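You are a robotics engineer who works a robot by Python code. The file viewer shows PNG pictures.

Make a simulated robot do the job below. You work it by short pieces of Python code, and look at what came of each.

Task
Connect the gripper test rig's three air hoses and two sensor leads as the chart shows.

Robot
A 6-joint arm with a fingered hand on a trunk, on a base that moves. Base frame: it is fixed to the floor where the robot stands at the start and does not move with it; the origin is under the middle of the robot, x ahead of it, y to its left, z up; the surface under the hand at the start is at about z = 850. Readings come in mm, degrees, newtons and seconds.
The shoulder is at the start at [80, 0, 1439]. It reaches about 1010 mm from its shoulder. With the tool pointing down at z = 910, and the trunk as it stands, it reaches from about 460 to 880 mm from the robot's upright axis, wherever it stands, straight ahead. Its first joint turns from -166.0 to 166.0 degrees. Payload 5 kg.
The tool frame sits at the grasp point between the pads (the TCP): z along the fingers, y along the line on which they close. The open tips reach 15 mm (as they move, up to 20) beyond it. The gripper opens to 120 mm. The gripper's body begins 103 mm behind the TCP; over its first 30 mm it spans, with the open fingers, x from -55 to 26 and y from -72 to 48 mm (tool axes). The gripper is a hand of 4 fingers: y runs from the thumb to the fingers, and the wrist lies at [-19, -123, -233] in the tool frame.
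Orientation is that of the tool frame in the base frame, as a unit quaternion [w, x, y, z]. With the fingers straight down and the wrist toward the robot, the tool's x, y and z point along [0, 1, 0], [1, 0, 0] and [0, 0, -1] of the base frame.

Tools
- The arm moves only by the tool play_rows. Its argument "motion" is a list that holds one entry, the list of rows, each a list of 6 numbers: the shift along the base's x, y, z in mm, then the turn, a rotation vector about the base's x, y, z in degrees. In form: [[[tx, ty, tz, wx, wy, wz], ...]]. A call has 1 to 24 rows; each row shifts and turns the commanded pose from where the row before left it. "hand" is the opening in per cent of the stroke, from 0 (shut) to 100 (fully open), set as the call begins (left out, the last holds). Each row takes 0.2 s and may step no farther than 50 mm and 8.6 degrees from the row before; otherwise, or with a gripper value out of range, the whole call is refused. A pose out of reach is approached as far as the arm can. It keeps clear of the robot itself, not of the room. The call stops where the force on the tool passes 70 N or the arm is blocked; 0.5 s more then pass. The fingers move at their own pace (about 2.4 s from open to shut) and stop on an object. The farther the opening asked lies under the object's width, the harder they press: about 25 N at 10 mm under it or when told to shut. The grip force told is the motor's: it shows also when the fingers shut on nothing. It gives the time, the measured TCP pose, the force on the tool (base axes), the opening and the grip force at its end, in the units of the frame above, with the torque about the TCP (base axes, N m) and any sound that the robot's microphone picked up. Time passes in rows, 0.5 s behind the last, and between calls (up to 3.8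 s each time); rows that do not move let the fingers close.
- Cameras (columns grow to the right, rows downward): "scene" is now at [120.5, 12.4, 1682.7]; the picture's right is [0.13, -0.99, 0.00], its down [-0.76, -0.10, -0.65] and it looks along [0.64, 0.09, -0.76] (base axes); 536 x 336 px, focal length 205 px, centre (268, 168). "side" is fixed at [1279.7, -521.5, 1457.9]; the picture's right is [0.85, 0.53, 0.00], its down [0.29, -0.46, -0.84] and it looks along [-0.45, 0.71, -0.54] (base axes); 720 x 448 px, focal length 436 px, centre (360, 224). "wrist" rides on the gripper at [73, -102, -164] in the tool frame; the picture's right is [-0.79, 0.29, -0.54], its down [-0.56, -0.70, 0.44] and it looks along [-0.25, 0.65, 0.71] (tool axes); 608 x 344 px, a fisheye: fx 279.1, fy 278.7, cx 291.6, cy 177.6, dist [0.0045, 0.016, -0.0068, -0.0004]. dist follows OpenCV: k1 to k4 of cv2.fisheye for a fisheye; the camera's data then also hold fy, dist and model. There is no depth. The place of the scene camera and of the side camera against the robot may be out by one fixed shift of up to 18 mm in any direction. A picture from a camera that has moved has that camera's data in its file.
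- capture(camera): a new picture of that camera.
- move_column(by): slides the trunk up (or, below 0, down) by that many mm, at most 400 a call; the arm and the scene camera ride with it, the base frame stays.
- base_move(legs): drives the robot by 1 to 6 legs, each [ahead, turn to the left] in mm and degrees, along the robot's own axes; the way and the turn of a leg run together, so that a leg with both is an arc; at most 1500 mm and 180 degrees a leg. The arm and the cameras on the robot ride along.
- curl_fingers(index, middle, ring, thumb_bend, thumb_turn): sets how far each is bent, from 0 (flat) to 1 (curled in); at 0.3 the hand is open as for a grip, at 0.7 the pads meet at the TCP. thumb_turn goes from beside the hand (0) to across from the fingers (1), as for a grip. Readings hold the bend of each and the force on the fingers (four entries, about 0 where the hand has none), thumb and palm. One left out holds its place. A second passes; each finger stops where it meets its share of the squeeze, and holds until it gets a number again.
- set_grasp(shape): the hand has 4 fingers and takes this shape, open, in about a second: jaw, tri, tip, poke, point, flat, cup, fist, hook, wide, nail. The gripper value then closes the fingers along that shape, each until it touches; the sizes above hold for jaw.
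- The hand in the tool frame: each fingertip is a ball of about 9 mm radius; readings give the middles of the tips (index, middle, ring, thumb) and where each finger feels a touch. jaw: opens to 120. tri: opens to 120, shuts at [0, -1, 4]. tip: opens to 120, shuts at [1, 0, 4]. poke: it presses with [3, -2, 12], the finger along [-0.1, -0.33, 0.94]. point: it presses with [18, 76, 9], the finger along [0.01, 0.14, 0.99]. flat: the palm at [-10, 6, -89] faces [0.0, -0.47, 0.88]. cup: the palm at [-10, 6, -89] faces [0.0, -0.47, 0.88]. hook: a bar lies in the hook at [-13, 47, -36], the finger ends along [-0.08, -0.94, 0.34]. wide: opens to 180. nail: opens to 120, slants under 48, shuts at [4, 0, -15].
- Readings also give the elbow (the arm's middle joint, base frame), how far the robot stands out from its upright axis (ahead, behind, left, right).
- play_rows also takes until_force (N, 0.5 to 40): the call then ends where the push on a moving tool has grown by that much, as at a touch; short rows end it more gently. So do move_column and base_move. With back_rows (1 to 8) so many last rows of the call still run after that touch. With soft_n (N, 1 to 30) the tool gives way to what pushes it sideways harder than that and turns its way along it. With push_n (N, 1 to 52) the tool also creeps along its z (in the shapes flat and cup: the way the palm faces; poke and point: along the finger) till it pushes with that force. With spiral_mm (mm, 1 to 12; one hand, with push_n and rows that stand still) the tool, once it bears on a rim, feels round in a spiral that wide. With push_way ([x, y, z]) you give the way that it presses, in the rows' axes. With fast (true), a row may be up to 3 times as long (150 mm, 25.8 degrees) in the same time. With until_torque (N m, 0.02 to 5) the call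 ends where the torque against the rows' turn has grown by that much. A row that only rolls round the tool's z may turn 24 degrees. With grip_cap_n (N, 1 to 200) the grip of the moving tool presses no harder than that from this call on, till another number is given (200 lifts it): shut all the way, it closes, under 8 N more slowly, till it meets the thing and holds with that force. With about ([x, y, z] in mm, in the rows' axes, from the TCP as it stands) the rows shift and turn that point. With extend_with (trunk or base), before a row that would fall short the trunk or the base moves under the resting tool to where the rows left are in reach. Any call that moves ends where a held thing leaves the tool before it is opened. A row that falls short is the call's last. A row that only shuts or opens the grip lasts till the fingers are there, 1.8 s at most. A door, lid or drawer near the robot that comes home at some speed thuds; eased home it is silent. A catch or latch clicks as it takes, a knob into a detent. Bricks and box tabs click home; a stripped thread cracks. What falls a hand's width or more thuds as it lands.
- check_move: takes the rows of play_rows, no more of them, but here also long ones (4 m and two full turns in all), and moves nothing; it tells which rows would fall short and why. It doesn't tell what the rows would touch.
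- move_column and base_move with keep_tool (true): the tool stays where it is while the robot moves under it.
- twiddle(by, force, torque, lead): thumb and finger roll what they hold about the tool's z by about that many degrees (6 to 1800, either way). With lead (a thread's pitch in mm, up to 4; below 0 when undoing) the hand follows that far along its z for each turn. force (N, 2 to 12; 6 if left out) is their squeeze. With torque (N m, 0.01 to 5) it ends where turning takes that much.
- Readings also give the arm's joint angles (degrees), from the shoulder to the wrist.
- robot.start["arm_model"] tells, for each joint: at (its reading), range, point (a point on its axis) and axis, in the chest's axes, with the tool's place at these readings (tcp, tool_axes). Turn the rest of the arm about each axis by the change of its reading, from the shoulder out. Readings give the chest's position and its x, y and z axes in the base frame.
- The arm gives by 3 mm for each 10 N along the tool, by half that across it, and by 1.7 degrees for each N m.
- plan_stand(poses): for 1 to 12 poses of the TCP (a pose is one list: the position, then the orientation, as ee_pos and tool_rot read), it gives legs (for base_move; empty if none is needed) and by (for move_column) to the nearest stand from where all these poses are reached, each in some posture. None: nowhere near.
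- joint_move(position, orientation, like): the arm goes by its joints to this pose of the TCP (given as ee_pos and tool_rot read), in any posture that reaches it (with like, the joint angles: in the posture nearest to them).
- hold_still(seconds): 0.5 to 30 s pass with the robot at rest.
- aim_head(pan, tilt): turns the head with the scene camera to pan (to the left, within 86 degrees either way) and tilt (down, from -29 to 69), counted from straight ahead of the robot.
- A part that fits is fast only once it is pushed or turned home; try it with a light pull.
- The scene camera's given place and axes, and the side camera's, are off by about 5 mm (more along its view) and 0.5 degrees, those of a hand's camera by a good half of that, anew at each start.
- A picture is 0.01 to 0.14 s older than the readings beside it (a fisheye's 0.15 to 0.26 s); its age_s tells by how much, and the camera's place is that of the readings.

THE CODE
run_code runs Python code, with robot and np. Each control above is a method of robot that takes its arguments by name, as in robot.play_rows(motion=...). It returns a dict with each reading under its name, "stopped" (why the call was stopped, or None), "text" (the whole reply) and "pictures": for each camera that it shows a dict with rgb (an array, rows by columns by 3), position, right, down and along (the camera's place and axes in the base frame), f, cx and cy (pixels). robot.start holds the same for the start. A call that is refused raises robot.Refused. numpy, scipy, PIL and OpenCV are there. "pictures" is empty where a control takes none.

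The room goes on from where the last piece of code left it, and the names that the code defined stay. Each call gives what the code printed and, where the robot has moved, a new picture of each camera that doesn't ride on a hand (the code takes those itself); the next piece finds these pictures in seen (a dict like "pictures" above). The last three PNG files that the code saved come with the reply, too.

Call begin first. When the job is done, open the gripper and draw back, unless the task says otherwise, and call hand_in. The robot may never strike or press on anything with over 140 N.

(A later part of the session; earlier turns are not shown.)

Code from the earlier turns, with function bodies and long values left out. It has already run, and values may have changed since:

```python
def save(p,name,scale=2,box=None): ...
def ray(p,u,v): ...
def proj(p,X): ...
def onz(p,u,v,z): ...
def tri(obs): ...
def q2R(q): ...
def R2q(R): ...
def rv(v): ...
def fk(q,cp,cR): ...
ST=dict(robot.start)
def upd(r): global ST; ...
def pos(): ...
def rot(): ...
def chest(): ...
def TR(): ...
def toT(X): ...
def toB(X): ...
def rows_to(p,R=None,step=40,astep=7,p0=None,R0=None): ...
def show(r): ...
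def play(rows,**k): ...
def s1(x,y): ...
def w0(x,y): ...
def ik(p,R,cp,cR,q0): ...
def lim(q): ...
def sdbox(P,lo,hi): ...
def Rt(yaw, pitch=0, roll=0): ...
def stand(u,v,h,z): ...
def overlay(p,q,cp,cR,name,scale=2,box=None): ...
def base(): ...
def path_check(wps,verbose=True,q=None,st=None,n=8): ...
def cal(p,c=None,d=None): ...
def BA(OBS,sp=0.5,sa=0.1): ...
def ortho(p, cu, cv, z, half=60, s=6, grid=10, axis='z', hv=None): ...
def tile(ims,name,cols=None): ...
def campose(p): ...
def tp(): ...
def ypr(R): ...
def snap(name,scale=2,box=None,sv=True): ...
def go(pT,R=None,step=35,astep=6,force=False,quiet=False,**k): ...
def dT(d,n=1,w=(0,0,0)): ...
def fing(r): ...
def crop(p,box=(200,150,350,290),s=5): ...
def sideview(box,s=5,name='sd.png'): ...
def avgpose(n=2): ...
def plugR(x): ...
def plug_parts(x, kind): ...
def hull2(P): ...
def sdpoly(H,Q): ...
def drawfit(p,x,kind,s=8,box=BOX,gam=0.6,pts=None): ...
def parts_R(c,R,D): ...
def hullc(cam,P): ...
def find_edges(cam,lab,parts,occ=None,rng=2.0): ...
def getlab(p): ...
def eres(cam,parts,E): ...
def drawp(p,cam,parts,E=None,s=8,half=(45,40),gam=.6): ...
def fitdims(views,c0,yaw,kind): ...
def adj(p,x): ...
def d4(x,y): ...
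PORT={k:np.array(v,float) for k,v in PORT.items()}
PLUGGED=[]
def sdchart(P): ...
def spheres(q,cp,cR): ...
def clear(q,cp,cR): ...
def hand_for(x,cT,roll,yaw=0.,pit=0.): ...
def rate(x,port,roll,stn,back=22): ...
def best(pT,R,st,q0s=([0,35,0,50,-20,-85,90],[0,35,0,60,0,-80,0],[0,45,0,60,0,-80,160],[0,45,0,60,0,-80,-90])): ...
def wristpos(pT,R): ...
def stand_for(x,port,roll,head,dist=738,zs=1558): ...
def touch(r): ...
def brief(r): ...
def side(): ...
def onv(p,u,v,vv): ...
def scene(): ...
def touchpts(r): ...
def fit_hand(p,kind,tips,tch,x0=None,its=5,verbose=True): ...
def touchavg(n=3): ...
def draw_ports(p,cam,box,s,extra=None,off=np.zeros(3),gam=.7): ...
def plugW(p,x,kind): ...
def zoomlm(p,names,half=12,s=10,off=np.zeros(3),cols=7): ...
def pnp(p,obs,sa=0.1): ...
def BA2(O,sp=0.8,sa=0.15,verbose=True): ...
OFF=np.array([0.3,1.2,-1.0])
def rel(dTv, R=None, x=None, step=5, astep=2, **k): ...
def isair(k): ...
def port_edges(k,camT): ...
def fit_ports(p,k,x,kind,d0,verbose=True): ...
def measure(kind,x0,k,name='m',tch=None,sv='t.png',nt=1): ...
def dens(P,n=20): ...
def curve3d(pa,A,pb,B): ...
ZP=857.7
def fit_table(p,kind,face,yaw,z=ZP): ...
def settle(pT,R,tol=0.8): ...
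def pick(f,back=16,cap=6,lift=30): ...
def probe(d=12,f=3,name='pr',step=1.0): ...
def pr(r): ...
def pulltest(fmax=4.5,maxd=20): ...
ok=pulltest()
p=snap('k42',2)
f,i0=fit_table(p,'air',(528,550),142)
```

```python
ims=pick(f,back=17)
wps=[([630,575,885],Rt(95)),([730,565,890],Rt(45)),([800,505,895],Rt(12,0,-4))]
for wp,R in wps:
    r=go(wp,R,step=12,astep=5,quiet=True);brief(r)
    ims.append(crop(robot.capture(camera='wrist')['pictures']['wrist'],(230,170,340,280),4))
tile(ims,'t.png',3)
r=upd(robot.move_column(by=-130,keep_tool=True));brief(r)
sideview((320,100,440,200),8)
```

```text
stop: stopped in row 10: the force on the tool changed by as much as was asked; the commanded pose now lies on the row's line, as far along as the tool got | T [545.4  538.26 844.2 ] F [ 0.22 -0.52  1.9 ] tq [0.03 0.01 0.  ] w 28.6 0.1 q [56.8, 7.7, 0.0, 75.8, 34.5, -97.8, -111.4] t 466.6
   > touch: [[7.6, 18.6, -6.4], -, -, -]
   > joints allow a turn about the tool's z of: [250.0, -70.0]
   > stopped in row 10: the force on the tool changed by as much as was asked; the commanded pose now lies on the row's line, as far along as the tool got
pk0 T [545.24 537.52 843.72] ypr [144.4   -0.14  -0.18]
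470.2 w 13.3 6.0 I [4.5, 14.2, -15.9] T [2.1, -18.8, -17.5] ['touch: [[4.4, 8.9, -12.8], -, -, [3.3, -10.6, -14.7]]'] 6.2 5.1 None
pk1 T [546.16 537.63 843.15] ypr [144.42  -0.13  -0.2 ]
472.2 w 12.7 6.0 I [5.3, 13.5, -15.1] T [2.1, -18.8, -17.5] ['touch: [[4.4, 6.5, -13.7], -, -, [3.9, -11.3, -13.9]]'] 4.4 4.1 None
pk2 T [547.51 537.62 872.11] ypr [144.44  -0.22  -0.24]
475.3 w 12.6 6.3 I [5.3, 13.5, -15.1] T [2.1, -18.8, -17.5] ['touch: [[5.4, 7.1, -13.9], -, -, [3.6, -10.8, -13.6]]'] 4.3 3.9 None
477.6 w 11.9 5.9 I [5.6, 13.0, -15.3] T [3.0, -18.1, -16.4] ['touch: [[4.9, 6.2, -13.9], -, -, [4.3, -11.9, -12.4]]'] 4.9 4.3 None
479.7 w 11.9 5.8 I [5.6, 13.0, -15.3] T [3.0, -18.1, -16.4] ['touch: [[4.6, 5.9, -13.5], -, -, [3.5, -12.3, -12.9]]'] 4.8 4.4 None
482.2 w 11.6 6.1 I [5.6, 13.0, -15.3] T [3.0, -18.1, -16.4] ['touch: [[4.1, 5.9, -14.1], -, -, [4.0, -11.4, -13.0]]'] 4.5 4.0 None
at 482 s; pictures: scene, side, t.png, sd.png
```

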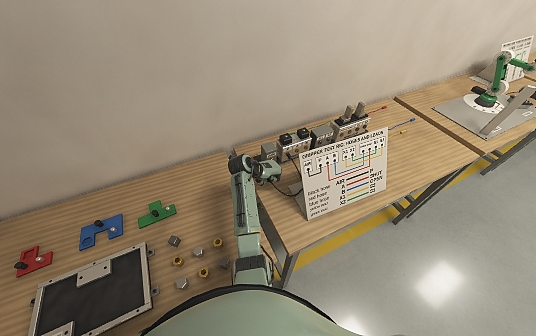

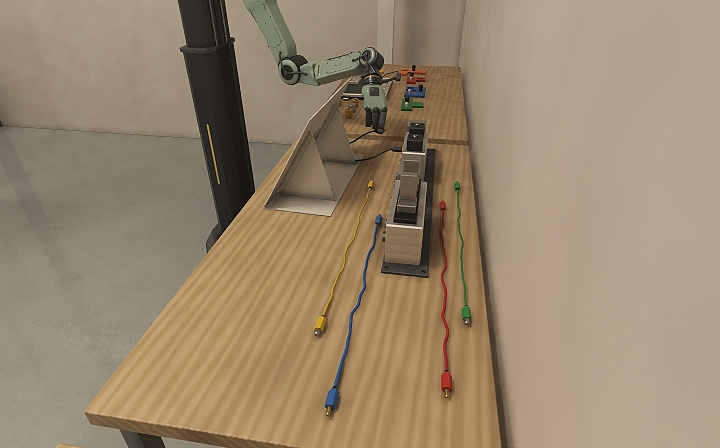

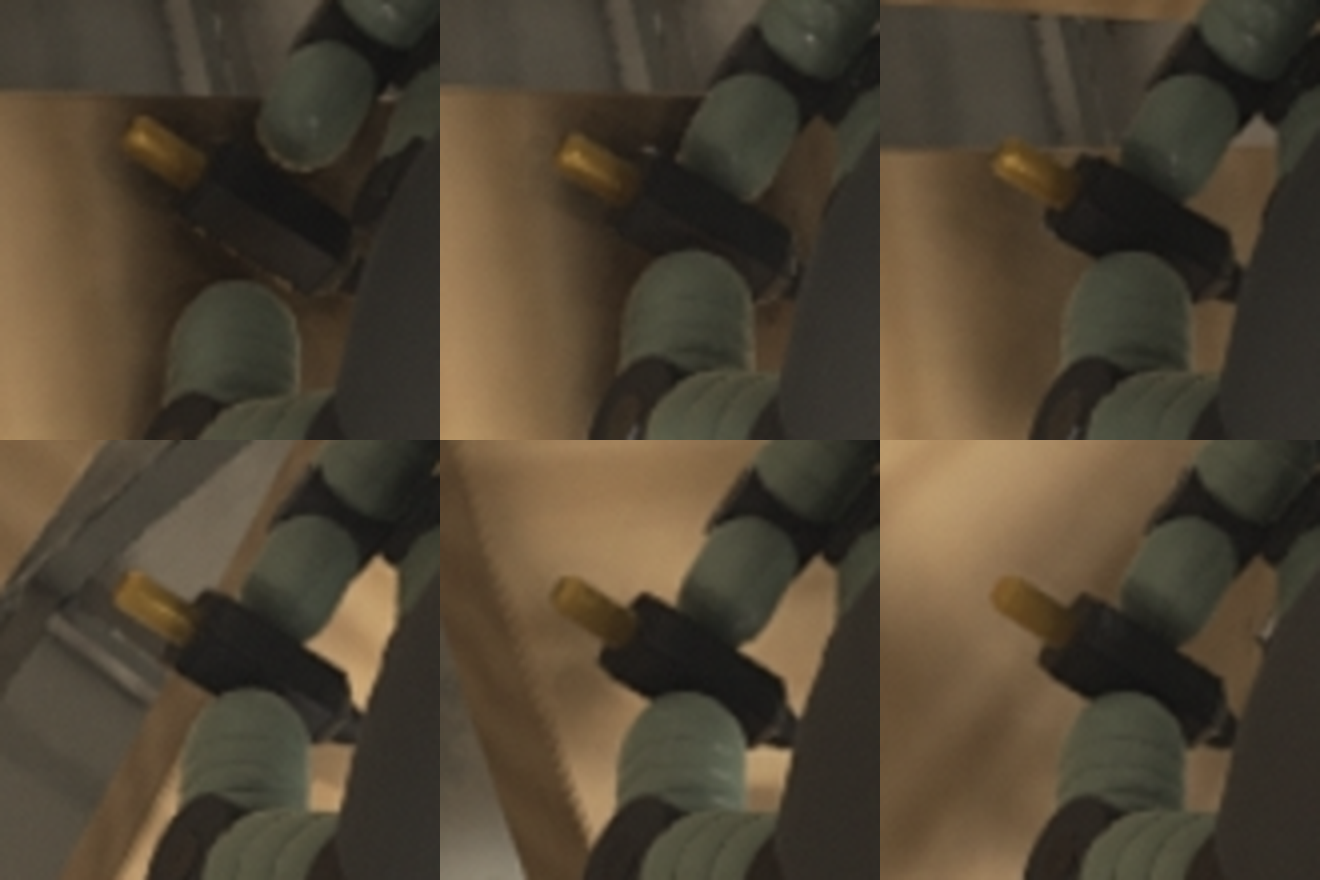

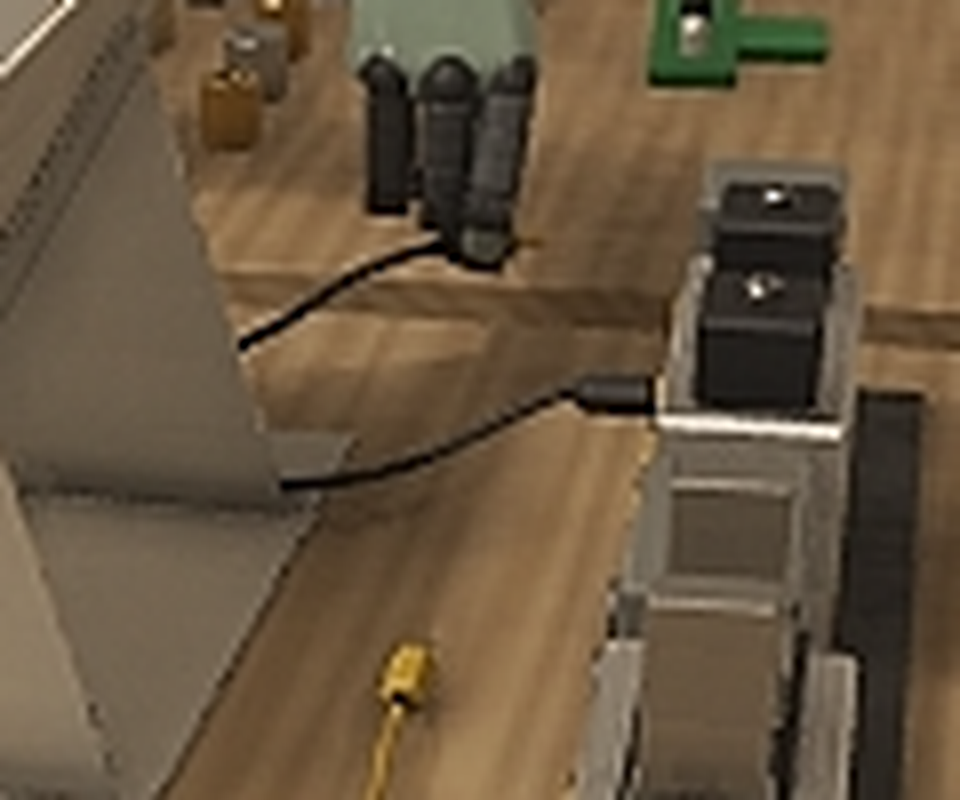

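```python
X0=np.array([21,-3.3,-13.5,-1,1,0])
pT,R=hand_for(X0,PORT['AIR']-OFF-[33,0,0],-3,pit=-1)
r=go(pT,R,step=10,astep=4,quiet=True);brief(r)
x,c,a,tip=measure('air',X0,'AIR','k43');brief(ST)
```

```text
484.2 w 11.6 6.0 I [5.6, 13.0, -15.3] T [3.5, -19.0, -16.3] ['touch: [[4.8, 6.2, -12.8], -, -, [4.2, -10.9, -12.6]]'] 4.4 4.1 None
k43 T [842.35 441.59 895.48] ypr [-1.15  0.05 -2.7 ]
  fit 73.7 [ 21.24  -4.11 -14.05  -1.59   3.06   3.22]
  fit 73.6 [ 21.23  -4.08 -14.    -1.54   3.     3.25]
  fit 73.3 [ 21.24  -4.1  -14.04  -1.58   3.05   3.18]
  tip [ 35.22  -4.5  -14.8 ] touch mid [  4.22  -2.2  -12.7 ]
  port reg d [ 0.01  0.52 -1.15] prior [-0.13  0.22 -0.84] n 26
axis yaw,pitch-up [0.58 2.93] TIP-PORT [-19.11   3.27  -0.05]
485.4 w 11.6 5.9 I [5.6, 13.0, -15.3] T [3.5, -19.0, -16.3] ['touch: [[5.1, 6.7, -13.0], -, -, [3.9, -10.8, -12.0]]'] 4.1 3.9 None
at 485 s; pictures: scene, side, t.png
```

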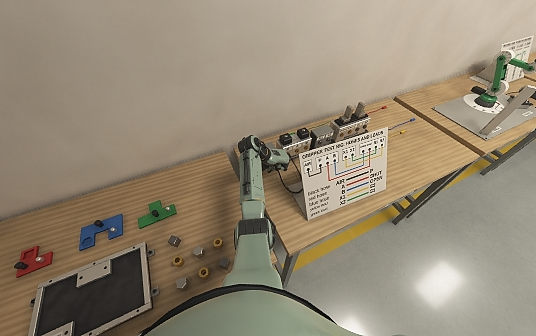

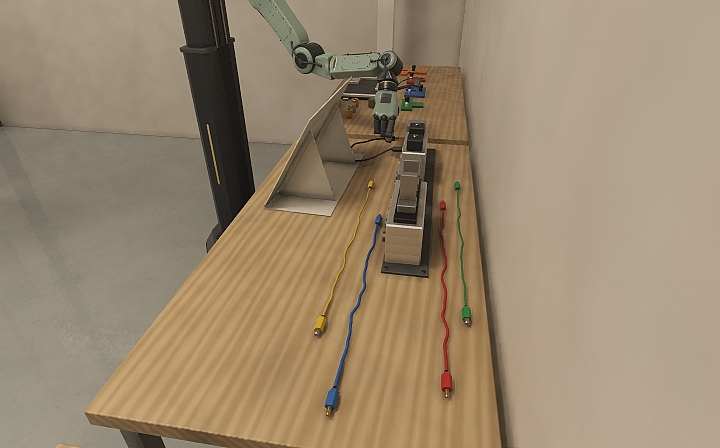

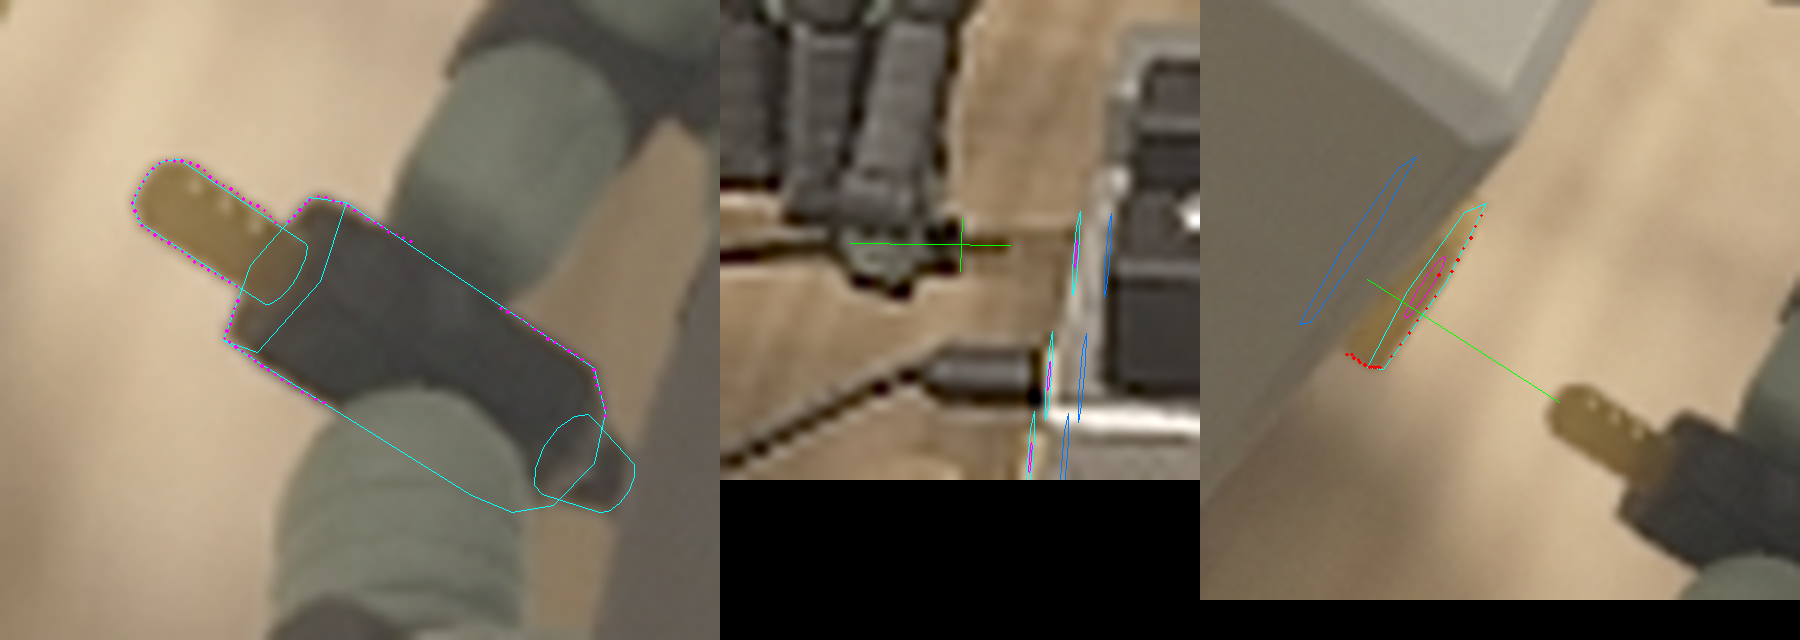

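```python
def align(kind,x,k,tip,gap=15,tol=0.7,n=3):
    for i in range(n):
        e=PORT[k]-[gap,0,0]-tip
        r=play(dT(e,max(2,int(np.ceil(np.linalg.norm(e)/3))))+[[0]*6])
        x,c,a,tip=measure(kind,x,k,'al%s%d'%(k,i))
        if np.linalg.norm((PORT[k]-tip)[1:])<tol*1.5: break
    return x,c,a,tip
def enter(kind,x,k,tip,depth=2.2):
    e=PORT[k]-tip
    r=play(dT([e[0]-3,e[1],e[2]],5)+dT([3+depth,0,0],6)+[[0]*6]*2);pr(r)
    x,c,a,tip=measure(kind,x,k,'en'+k,sv='t2.png');print('pinch - port',c-a*(x[0]-3.5)-PORT[k])
    return x,c,a,tip
x,c,a,tip=align('air',x,'AIR',tip,gap=17)
x,c,a,tip=enter('air',x,'AIR',tip)
```

```text
alAIR0 T [844.99 438.68 894.87] ypr [-1.12 -0.04 -2.76]
  fit 74.5 [ 21.25  -4.17 -14.21  -1.84   3.83   2.85]
  fit 74.2 [ 21.19  -4.06 -14.04  -1.79   3.7    3.17]
  fit 71.8 [ 21.23  -4.11 -14.28  -2.91   3.97  -9.53]
  tip [ 35.21  -4.62 -15.14] touch mid [  4.45  -2.85 -13.1 ]
  port reg d [-0.25  0.02 -0.84] prior [ 1.05 -0.   -0.98] n 23
axis yaw,pitch-up [0.9  3.77] TIP-PORT [-16.75   0.04   0.05]
u 863.1 F [ 0.07  0.39 -0.07] w 10.4 6.3 ff [4.8, 0.0, 0.0, 0.0, 4.9, 0.0] ['touch: [[3.0, 5.3, -9.6], -, -, [3.8, -11.1, -12.7]]']
enAIR T [864.8  437.13 894.93] ypr [-1.03 -0.02 -2.67]
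  fit 64.2 [ 21.54  -6.07 -14.76  -4.36  11.55  -0.04]
  fit 64.1 [ 21.55  -6.11 -14.83  -4.4   11.63  -0.06]
  fit 61.0 [ 21.67  -6.79 -16.04  -7.27  14.01  -8.14]
  tip [ 35.21  -7.11 -17.56] touch mid [  3.2   -2.92 -11.53]
  few port edges
  port reg d [-0.55  0.04 -0.36] prior [-0.55  0.04 -0.36] n 0
axis yaw,pitch-up [ 3.87 11.36] TIP-PORT [2.8  1.14 2.88]
pinch - port [-28.54  -0.98  -3.42]
at 491 s; pictures: scene, side, t.png, t2.png
```

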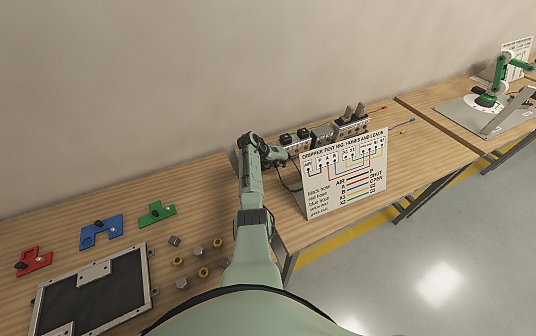

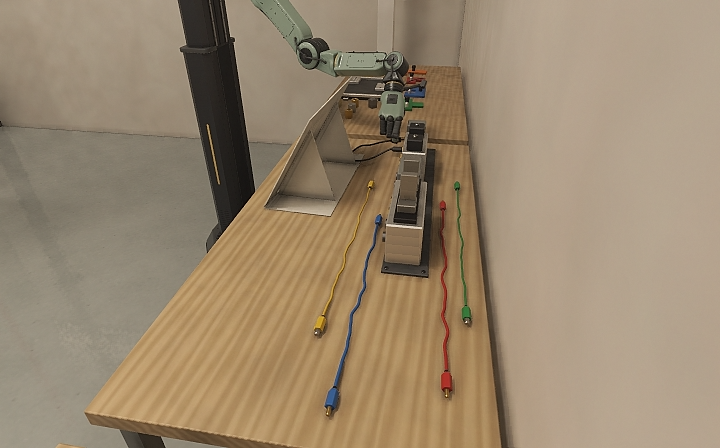

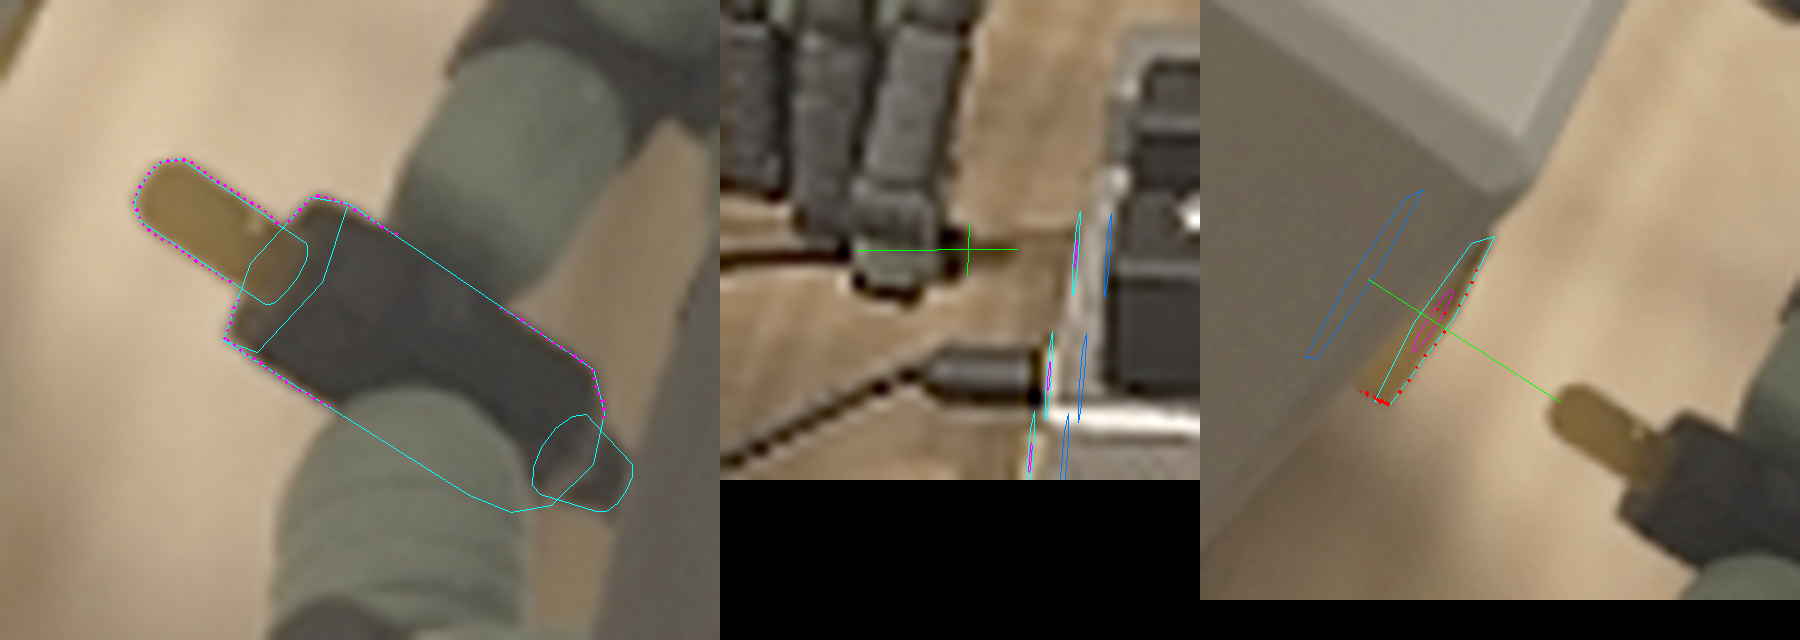

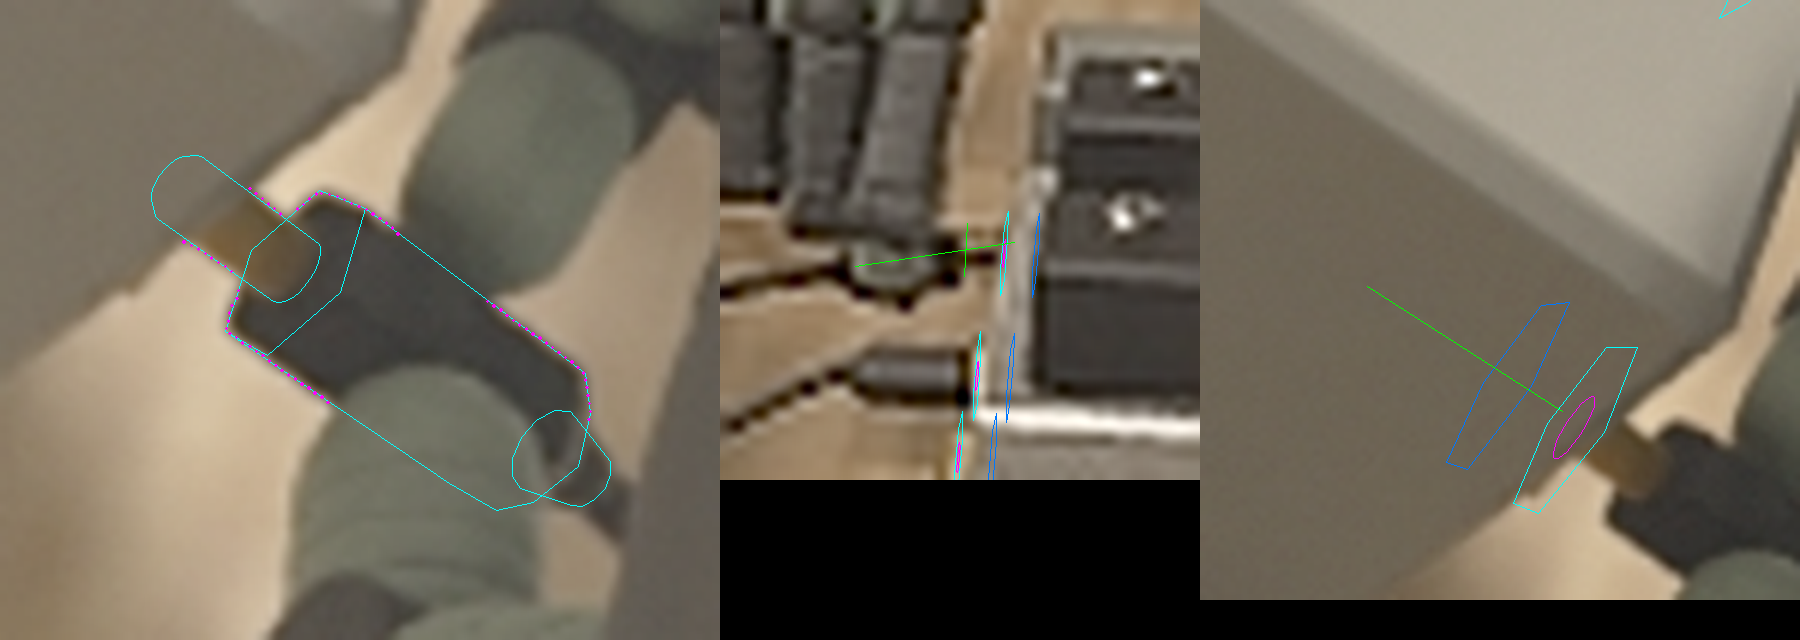

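```python
r=play(dT([0.8,1.0,4.4],4)+[[0]*6]*2,grip_cap_n=9);pr(r)
x,c,a,tip=measure('air',[20.5,-3,-10,0,0,0],'AIR','k44');print('pinch - port',c-a*(x[0]-3.5)-PORT['AIR'])
```

```text
u 863.9 F [-0.8   1.02 -0.45] w 8.7 8.6 ff [7.6, 0.1, 0.0, 0.0, 7.8, 0.0] ['touch: [[2.4, 5.4, -9.0], -, -, [3.5, -9.3, -12.3]]']
k44 T [864.37 437.58 899.2 ] ypr [-0.99  0.06 -2.65]
  fit 63.0 [ 21.46  -5.92 -13.02  -5.93   6.74   2.33]
  fit 63.0 [ 21.46  -5.9  -12.99  -5.84   6.64   2.33]
  fit 58.4 [ 20.97  -2.26  -7.58   1.7   -5.4  -10.92]
  tip [ 35.29  -7.35 -14.66] touch mid [  2.52  -2.58 -10.55]
  few port edges
  port reg d [ 0.06  0.78 -0.6 ] prior [ 0.06  0.78 -0.6 ] n 0
axis yaw,pitch-up [5.24 6.4 ] TIP-PORT [3.08 2.46 3.96]
pinch - port [-28.55  -0.44   0.4 ]
at 493 s; pictures: scene, side, t.png
```

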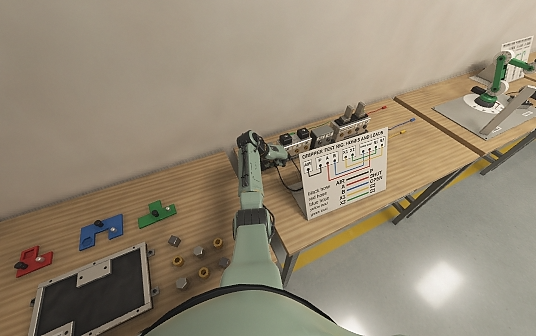

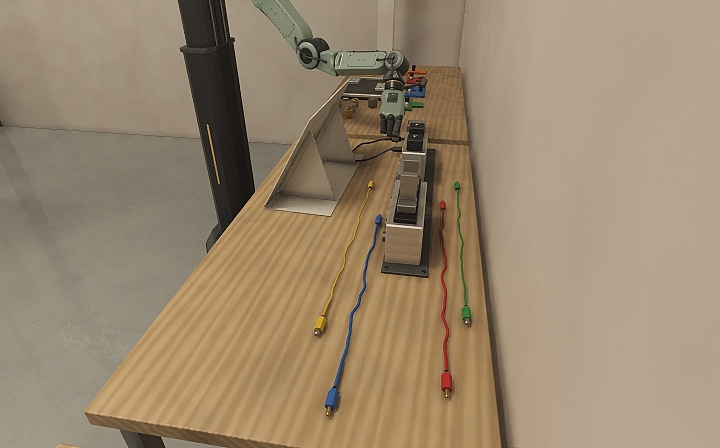

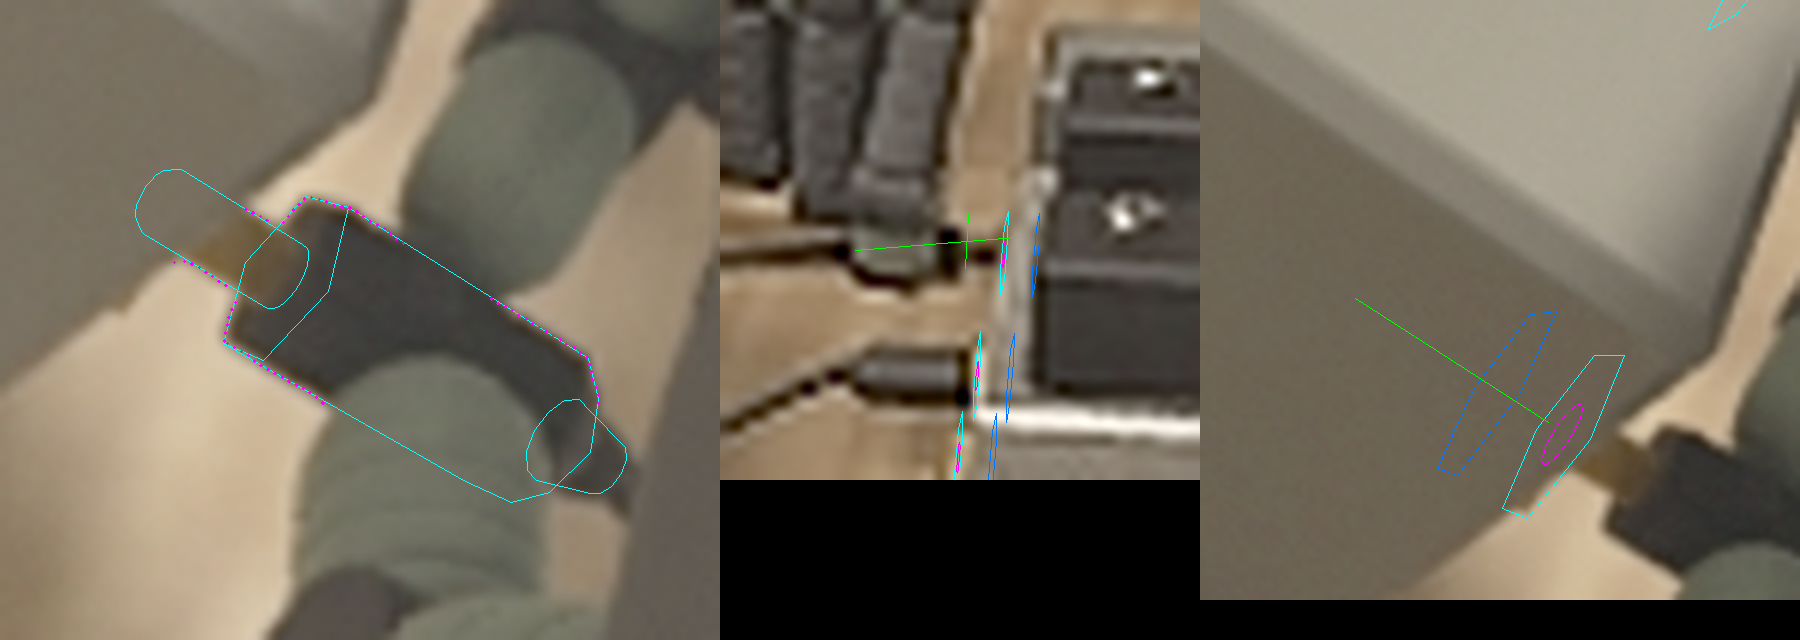

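```python
def pushhome(maxd=26,u_firm=5):
    ims=[];u0=toT(pos())[0];r=play([[0]*6]*2,grip_cap_n=15);m=pr(r);d=0;firm=False;snapd=False
    while d<maxd:
        adv=toT(pos())[0]-u0
        if not firm and adv>u_firm: r=play([[0]*6]*3,grip_cap_n=40);firm=True;snapd|='heard' in r['text']
        lat=np.clip(0.25*m[1:],-.7,.7)*(np.abs(m[1:])>0.7)
        r=play(dT([2,lat[0],lat[1]*.6],2)+[[0]*6]*2);m=pr(r);d+=2
        ims.append(crop(robot.capture(camera='wrist')['pictures']['wrist'],(220,170,320,270),3))
        snapd|='heard' in r['text']
        if r['stopped'] or snapd or m[0]<-20: break
        if not firm and m[0]<-7.5: print('early resistance');break
    tile(ims,'t.png',6);return snapd
ok=pushhome();print(ok)
```

```text
u 863.9 F [-1.27  1.15 -0.29] w 7.9 15.2 ff [12.3, 0.1, 0.0, 0.0, 13.6, 0.0] ['touch: [[0.9, 5.2, -7.6], -, -, [1.7, -9.7, -9.7]]']
u 864.8 F [-2.94  1.42  0.35] w 7.1 14.4 ff [12.4, 0.0, 0.0, 0.1, 14.2, 0.0] ['touch: [[0.7, 4.5, -8.0], -, -, [2.1, -10.2, -9.7]]']
u 866.6 F [-4.95  0.62  0.37] w 7.1 15.4 ff [12.6, 0.0, 0.0, 0.0, 13.7, 0.0] ['touch: [[1.1, 4.7, -8.3], -, -, [1.7, -10.0, -10.6]]']
u 866.9 F [-5.1  -0.94  0.12] w 6.9 14.9 ff [13.8, 0.1, 0.0, 0.1, 13.3, 0.1] ['touch: [[5.0, 5.5, -9.3], -, -, [3.4, -10.3, -11.5]]']
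u 868.1 F [-7.43  0.18  0.91] w 6.8 15.3 ff [14.0, 0.0, 0.0, 0.1, 14.1, 0.0] ['touch: [[4.3, 6.5, -9.1], -, -, [2.3, -9.7, -9.7]]']
u 872.4 F [-7.74  1.17  1.36] w 7.0 14.6 ff [16.7, 0.1, 0.1, 0.1, 16.6, 0.0] ['touch: [[0.6, 4.3, -7.9], -, -, [1.4, -10.1, -11.1]]']
early resistance
False
at 498 s; pictures: scene, side, t.png
```

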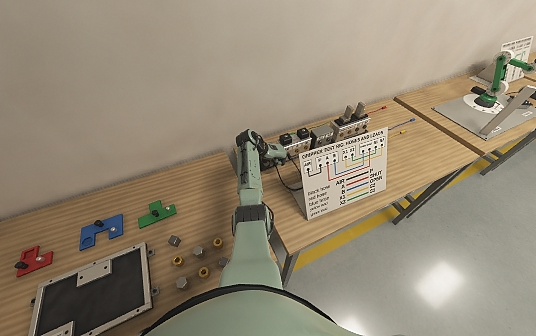

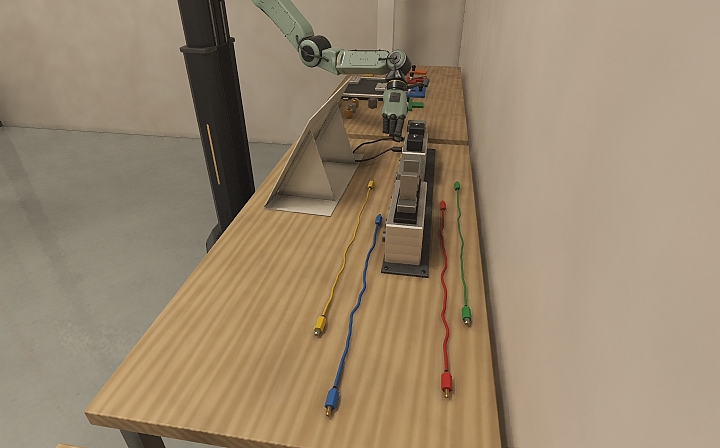

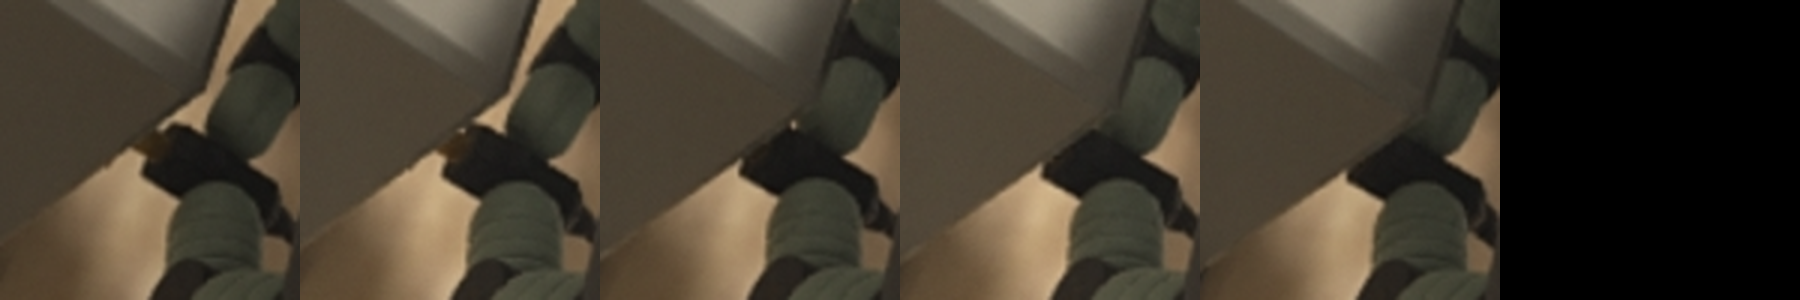

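```python
def finish(maxd=14):
    r=play([[0]*6]*3,grip_cap_n=40);m=pr(r);d=0;snapd='heard' in r['text']
    while d<maxd and not snapd:
        lat=np.clip(0.25*m[1:],-.7,.7)*(np.abs(m[1:])>0.7)
        r=play(dT([2,lat[0],lat[1]*.6],2)+[[0]*6]*2);m=pr(r);d+=2;snapd='heard' in r['text']
        if r['stopped'] or m[0]<-22: break
    if snapd and m[0]>-12: r=play(dT([2,0,0],2)+[[0]*6]*2);m=pr(r)
    return snapd
def release(k,up=50):
    r=play([[0]*6]*4,hand=20,grip_cap_n=200);pr(r)
    r=play(dT([-10,0,8],3)+dT([-8,0,up],6));pr(r);PLUGGED.append(k)
ok=finish();print('snap',ok)
if ok and pulltest():
    release('AIR')
    r=go([815,420,1000],Rt(35,0,-5),step=15);p=snap('k45',2)
```

```text
u 872.3 F [-7.17  1.8   1.6 ] w 6.7 25.3 ff [22.9, 0.0, 0.0, 0.0, 23.8, 0.0] ['touch: [[1.6, 4.2, -7.9], -, -, [-0.4, -9.6, -10.1]]']
u 871.9 F [-10.76   2.3    1.57] w 6.7 25.0 ff [22.6, 0.0, 0.0, 0.0, 24.3, 0.1] ['touch: [[1.3, 5.9, -8.0], -, -, [1.5, -10.0, -9.8]]']
u 872.3 F [-11.95   0.84   2.17] w 6.7 24.5 ff [23.5, 0.0, 0.1, 0.1, 24.3, 0.0] ['touch: [[0.8, 4.8, -8.5], -, -, [1.1, -9.9, -10.2]]']
u 876.1 F [-9.87  2.24  1.82] w 6.5 25.2 ff [23.1, 0.0, 0.0, 0.0, 24.1, 0.1] ['touch: [[2.2, 5.2, -8.6], -, -, [1.5, -10.1, -9.8]]', 'heard: snap']
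u 876.3 F [-11.16   0.62   0.85] w 6.5 25.2 ff [23.6, 0.1, 0.0, 0.0, 24.3, 0.0] ['touch: [[2.0, 4.7, -8.2], -, -, [0.8, -10.3, -9.8]]']
snap True
u 876.3 F [-7.38 -0.18  0.56] w 6.5 25.1 ff [24.4, 0.0, 0.0, 0.1, 24.0, 0.1] ['touch: [[2.6, 5.4, -8.7], -, -, [0.7, -10.0, -10.4]]']
u 876.1 F [-4.65 -0.25  0.6 ] w 6.5 24.7 ff [24.3, 0.0, 0.0, 0.0, 24.4, 0.1] ['touch: [[2.5, 4.9, -8.7], -, -, [0.9, -9.8, -9.9]]']
u 877.5 F [-1.49 -1.83  0.06] w 6.5 25.3 ff [25.5, 0.1, 0.1, 0.0, 23.0, 0.0] ['touch: [[1.7, 4.8, -9.1], -, -, [1.8, -10.2, -9.9]]']
u 875.8 F [ 2.51 -0.87 -0.56] w 6.5 25.1 ff [24.7, 0.1, 0.0, 0.0, 23.2, 0.0] ['touch: [[3.2, 4.5, -9.0], -, -, [3.1, -9.6, -9.5]]']
u 875.8 F [ 4.27 -0.14  0.79] w 6.5 24.7 ff [24.7, 0.0, 0.1, 0.1, 23.9, 0.0] ['touch: [[2.6, 4.8, -8.8], -, -, [3.5, -10.3, -10.3]]']
u 873.2 F [ 5.68  0.   -0.19] w 6.8 24.9 ff [25.4, 0.0, 0.0, 0.1, 23.7, 0.1] ['touch: [[2.6, 4.8, -9.2], -, -, [3.8, -9.8, -10.3]]']
u 873.3 F [2.5  0.72 1.26] w 6.8 25.8 ff [25.6, 0.0, 0.0, 0.1, 24.4, 0.0] ['touch: [[2.1, 5.0, -8.9], -, -, [4.4, -10.0, -9.9]]']
u 872.7 F [0.82 0.33 0.52] w 24.7 0.0 ff [0.1, 0.0, 0.0, 0.0, 0.1, 0.0] []
u 856.1 F [ 0.18 -0.08 -0.2 ] w 24.1 0.1 ff [0.1, 0.0, 0.0, 0.0, 0.0, 0.0] []
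stop: None | T [ 812.89  417.61 1001.4 ] F [-0.69 -0.36  0.7 ] tq [-0.   -0.01  0.01] w 24.1 0.1 q [29.2, 26.4, 0.0, 95.6, -16.6, -83.0, 21.0] t 514.0
   > joints allow a turn about the tool's z of: [90.0, -140.0]
k45 T [ 812.74  419.8  1001.3 ] ypr [35.1  -0.   -5.15]
at 515 s; pictures: scene, side, k45.png
```

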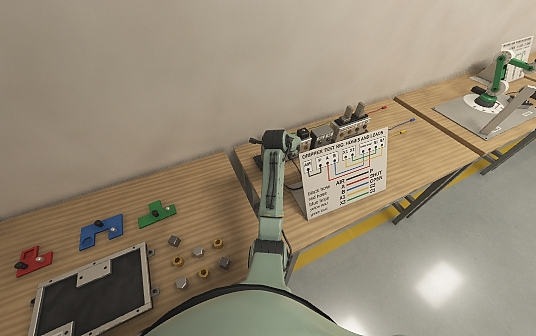

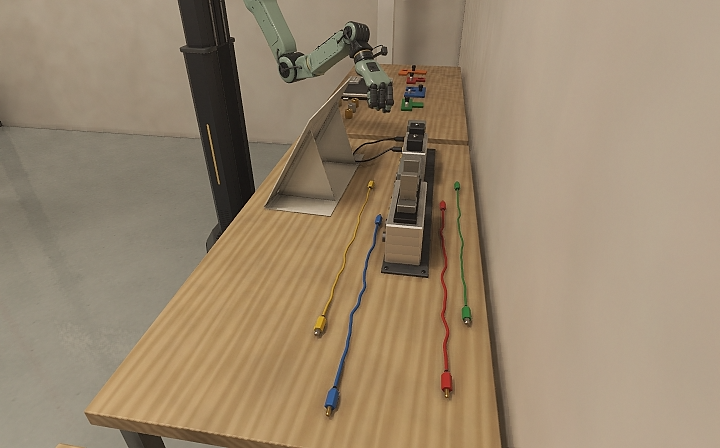

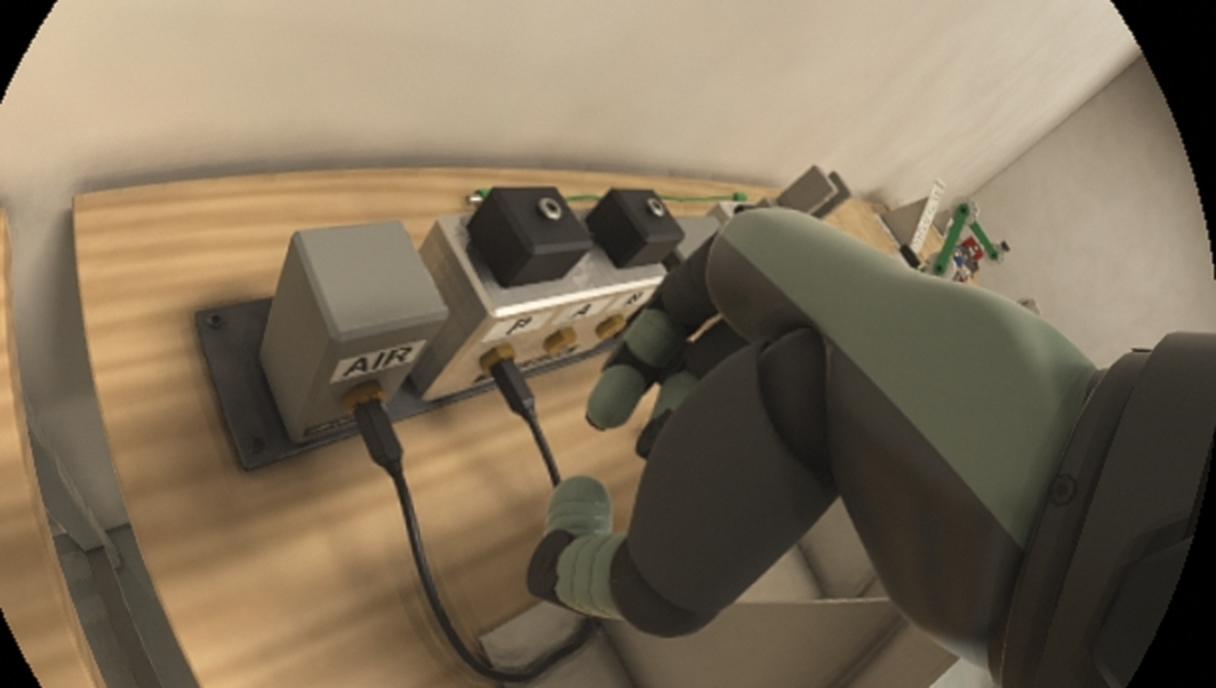

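```python
import inspect
print(base(),toT(chest()[0]),ST['joint angles'],ypr(rot()))
go([820,430,1120],None,step=20)
r=upd(robot.move_column(by=130));show(r);print(toT(chest()[0]))
print(path_check([([700,560,1310],Rt(60)),([660,787,1310],Rt(90))]))
```

```text
[185.75 786.59  -0.8 ] [ 182.37  787.56 1423.3 ] [29.1, 26.5, 0.0, 95.6, -16.6, -83.0, 21.2] [35.04  0.04 -5.08]
stop: None | T [ 820.01  427.22 1120.1 ] F [-0.52 -0.22  0.4 ] tq [ 0.05 -0.03 -0.01] w 24.1 0.1 q [27.9, 35.8, 0.0, 102.1, -17.5, -98.5, 17.5] t 516.2
   > joints allow a turn about the tool's z of: [50.0, -110.0]
stop: None | T [ 820.29  427.64 1249.3 ] F [ 0.56  0.31 -0.2 ] tq [ 0.    0.   -0.03] w 24.1 0.0 q [27.9, 35.7, 0.0, 102.1, -17.5, -98.4, 17.5] t 518.3
[ 179.84  787.74 1551.7 ]
  wp [ 700  560 1310] q [29, 32, 0, 133, -1, -128, 0] lim -12.9 err 0.0 {'chart': (170, 'thumb'), 'wall': (276, 'index'), 'table': (312, 'upper'), 'rig': (293, 'index'), 'next': (1133, 'curled'), 'plugs': (358, 'index')}
  wp [ 660  787 1310] q [3, 27, 0, 150, 4, -140, 0] lim -24.5 err 0.0 {'chart': (170, 'thumb'), 'wall': (276, 'index'), 'table': (294, 'upper'), 'rig': (293, 'index'), 'next': (1133, 'curled'), 'plugs': (358, 'index')}
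False
at 518 s; pictures: scene, side
```

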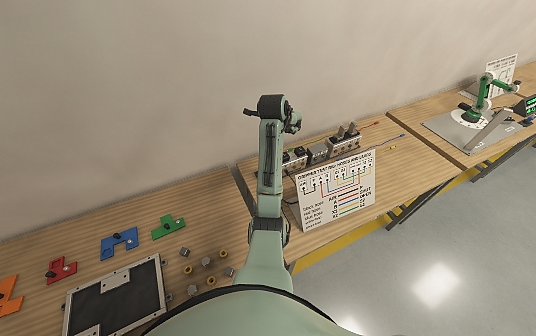

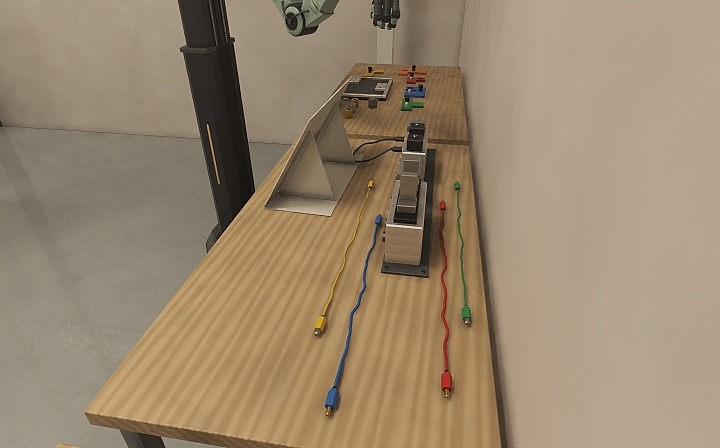

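```python
print('elbow',toT(ST['elbow']))
upd(robot.aim_head(pan=-86,tilt=35));save(scene(),'a.png',2)
X0=np.array([21,-3.3,-13.5,-1,1,0.])
def score(d): 
    return -99 if d is None else min(d['chart'][0],d['rig'][0]+12,d['plugs'][0]+12,d['lim']*2,(d['elb']-8)*2)
for port in ('A','B','X1','X2'):
    for bv in (-40,-90,-140):
        res=[]
        for roll in (8,15,22):
            for bu in range(200,390,15):
                d=rate(X0,port,roll,(bu,bv,0,1556))
                res.append((score(d),roll,bu,d))
        res.sort(key=lambda a:-a[0]);print(port,bv,res[0])
        print('      ',[a[:3] for a in res[1:6]])
```

```text
elbow [ 496.76  658.63 1242.3 ]
A -40 (14, 8, 335, {'elb': 28, 'lim': 16, 'chart': (18, 'fore'), 'rig': (2, 'index'), 'q7': 136, 'plugs': (7, 'thumb')})
       [(14, 15, 290), (14, 15, 305), (14, 15, 320), (13, 22, 275), (13, 22, 290)]
A -90 (14, 8, 380, {'elb': 21, 'lim': 16, 'chart': (29, 'fore'), 'rig': (2, 'index'), 'q7': 143, 'plugs': (7, 'thumb')})
       [(14, 15, 335), (14, 15, 350), (14, 15, 365), (14, 15, 380), (13, 22, 305)]
A -140 (13, 22, 365, {'elb': 29, 'lim': 24, 'chart': (33, 'fore'), 'rig': (1, 'index'), 'q7': 140, 'plugs': (17, 'thumb')})
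       [(13, 22, 380), (6, 22, 350), (-99, 8, 200), (-99, 8, 215), (-99, 8, 230)]
B -40 (14, 15, 260, {'elb': 28, 'lim': 22, 'chart': (19, 'fore'), 'rig': (2, 'index'), 'q7': 126, 'plugs': (61, 'thumb')})
       [(14, 22, 230), (14, 22, 245), (13, 8, 290), (13, 15, 275), (12, 22, 260)]
B -90 (15, 8, 320, {'elb': 19, 'lim': 17, 'chart': (23, 'fore'), 'rig': (3, 'index'), 'q7': 137, 'plugs': (57, 'thumb')})
       [(15, 8, 335), (14, 15, 290), (14, 15, 305), (14, 22, 260), (14, 22, 275)]
B -140 (15, 8, 380, {'elb': 26, 'lim': 15, 'chart': (26, 'fore'), 'rig': (3, 'index'), 'q7': 142, 'plugs': (57, 'thumb')})
       [(14, 15, 335), (14, 15, 350), (14, 15, 365), (14, 22, 305), (14, 22, 320)]
X1 -40 (14, 15, 215, {'elb': 29, 'lim': 24, 'chart': (16, 'fore'), 'rig': (2, 'index'), 'q7': 118, 'plugs': (142, 'thumb')})
       [(13, 8, 230), (13, 22, 200), (12, 22, 215), (9, 15, 230), (6, 8, 245)]
X1 -90 (15, 8, 260, {'elb': 25, 'lim': 20, 'chart': (15, 'fore'), 'rig': (3, 'index'), 'q7': 127, 'plugs': (133, 'thumb')})
       [(14, 15, 230), (14, 15, 245), (13, 22, 215), (13, 22, 230), (10, 22, 245)]
X1 -140 (15, 8, 290, {'elb': 20, 'lim': 18, 'chart': (21, 'fore'), 'rig': (3, 'index'), 'q7': 133, 'plugs': (133, 'thumb')})
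       [(14, 8, 305), (14, 15, 260), (14, 15, 275), (13, 15, 290), (13, 22, 245)]
X2 -40 (14, 8, 200, {'elb': 16, 'lim': 14, 'chart': (15, 'fore'), 'rig': (2, 'index'), 'q7': 120, 'plugs': (186, 'thumb')})
       [(12, 15, 200), (10, 22, 200), (7, 8, 215), (6, 15, 215), (5, 22, 215)]
X2 -90 (13, 15, 215, {'elb': 31, 'lim': 24, 'chart': (15, 'fore'), 'rig': (1, 'index'), 'q7': 117, 'plugs': (194, 'thumb')})
       [(12, 8, 230), (12, 15, 200), (12, 22, 200), (11, 22, 215), (9, 15, 230)]
X2 -140 (14, 8, 260, {'elb': 28, 'lim': 19, 'chart': (14, 'fore'), 'rig': (2, 'index'), 'q7': 126, 'plugs': (186, 'thumb')})
       [(13, 15, 230), (13, 15, 245), (12, 22, 215), (12, 22, 230), (10, 22, 245)]
at 520 s; pictures: scene, side, a.png
```

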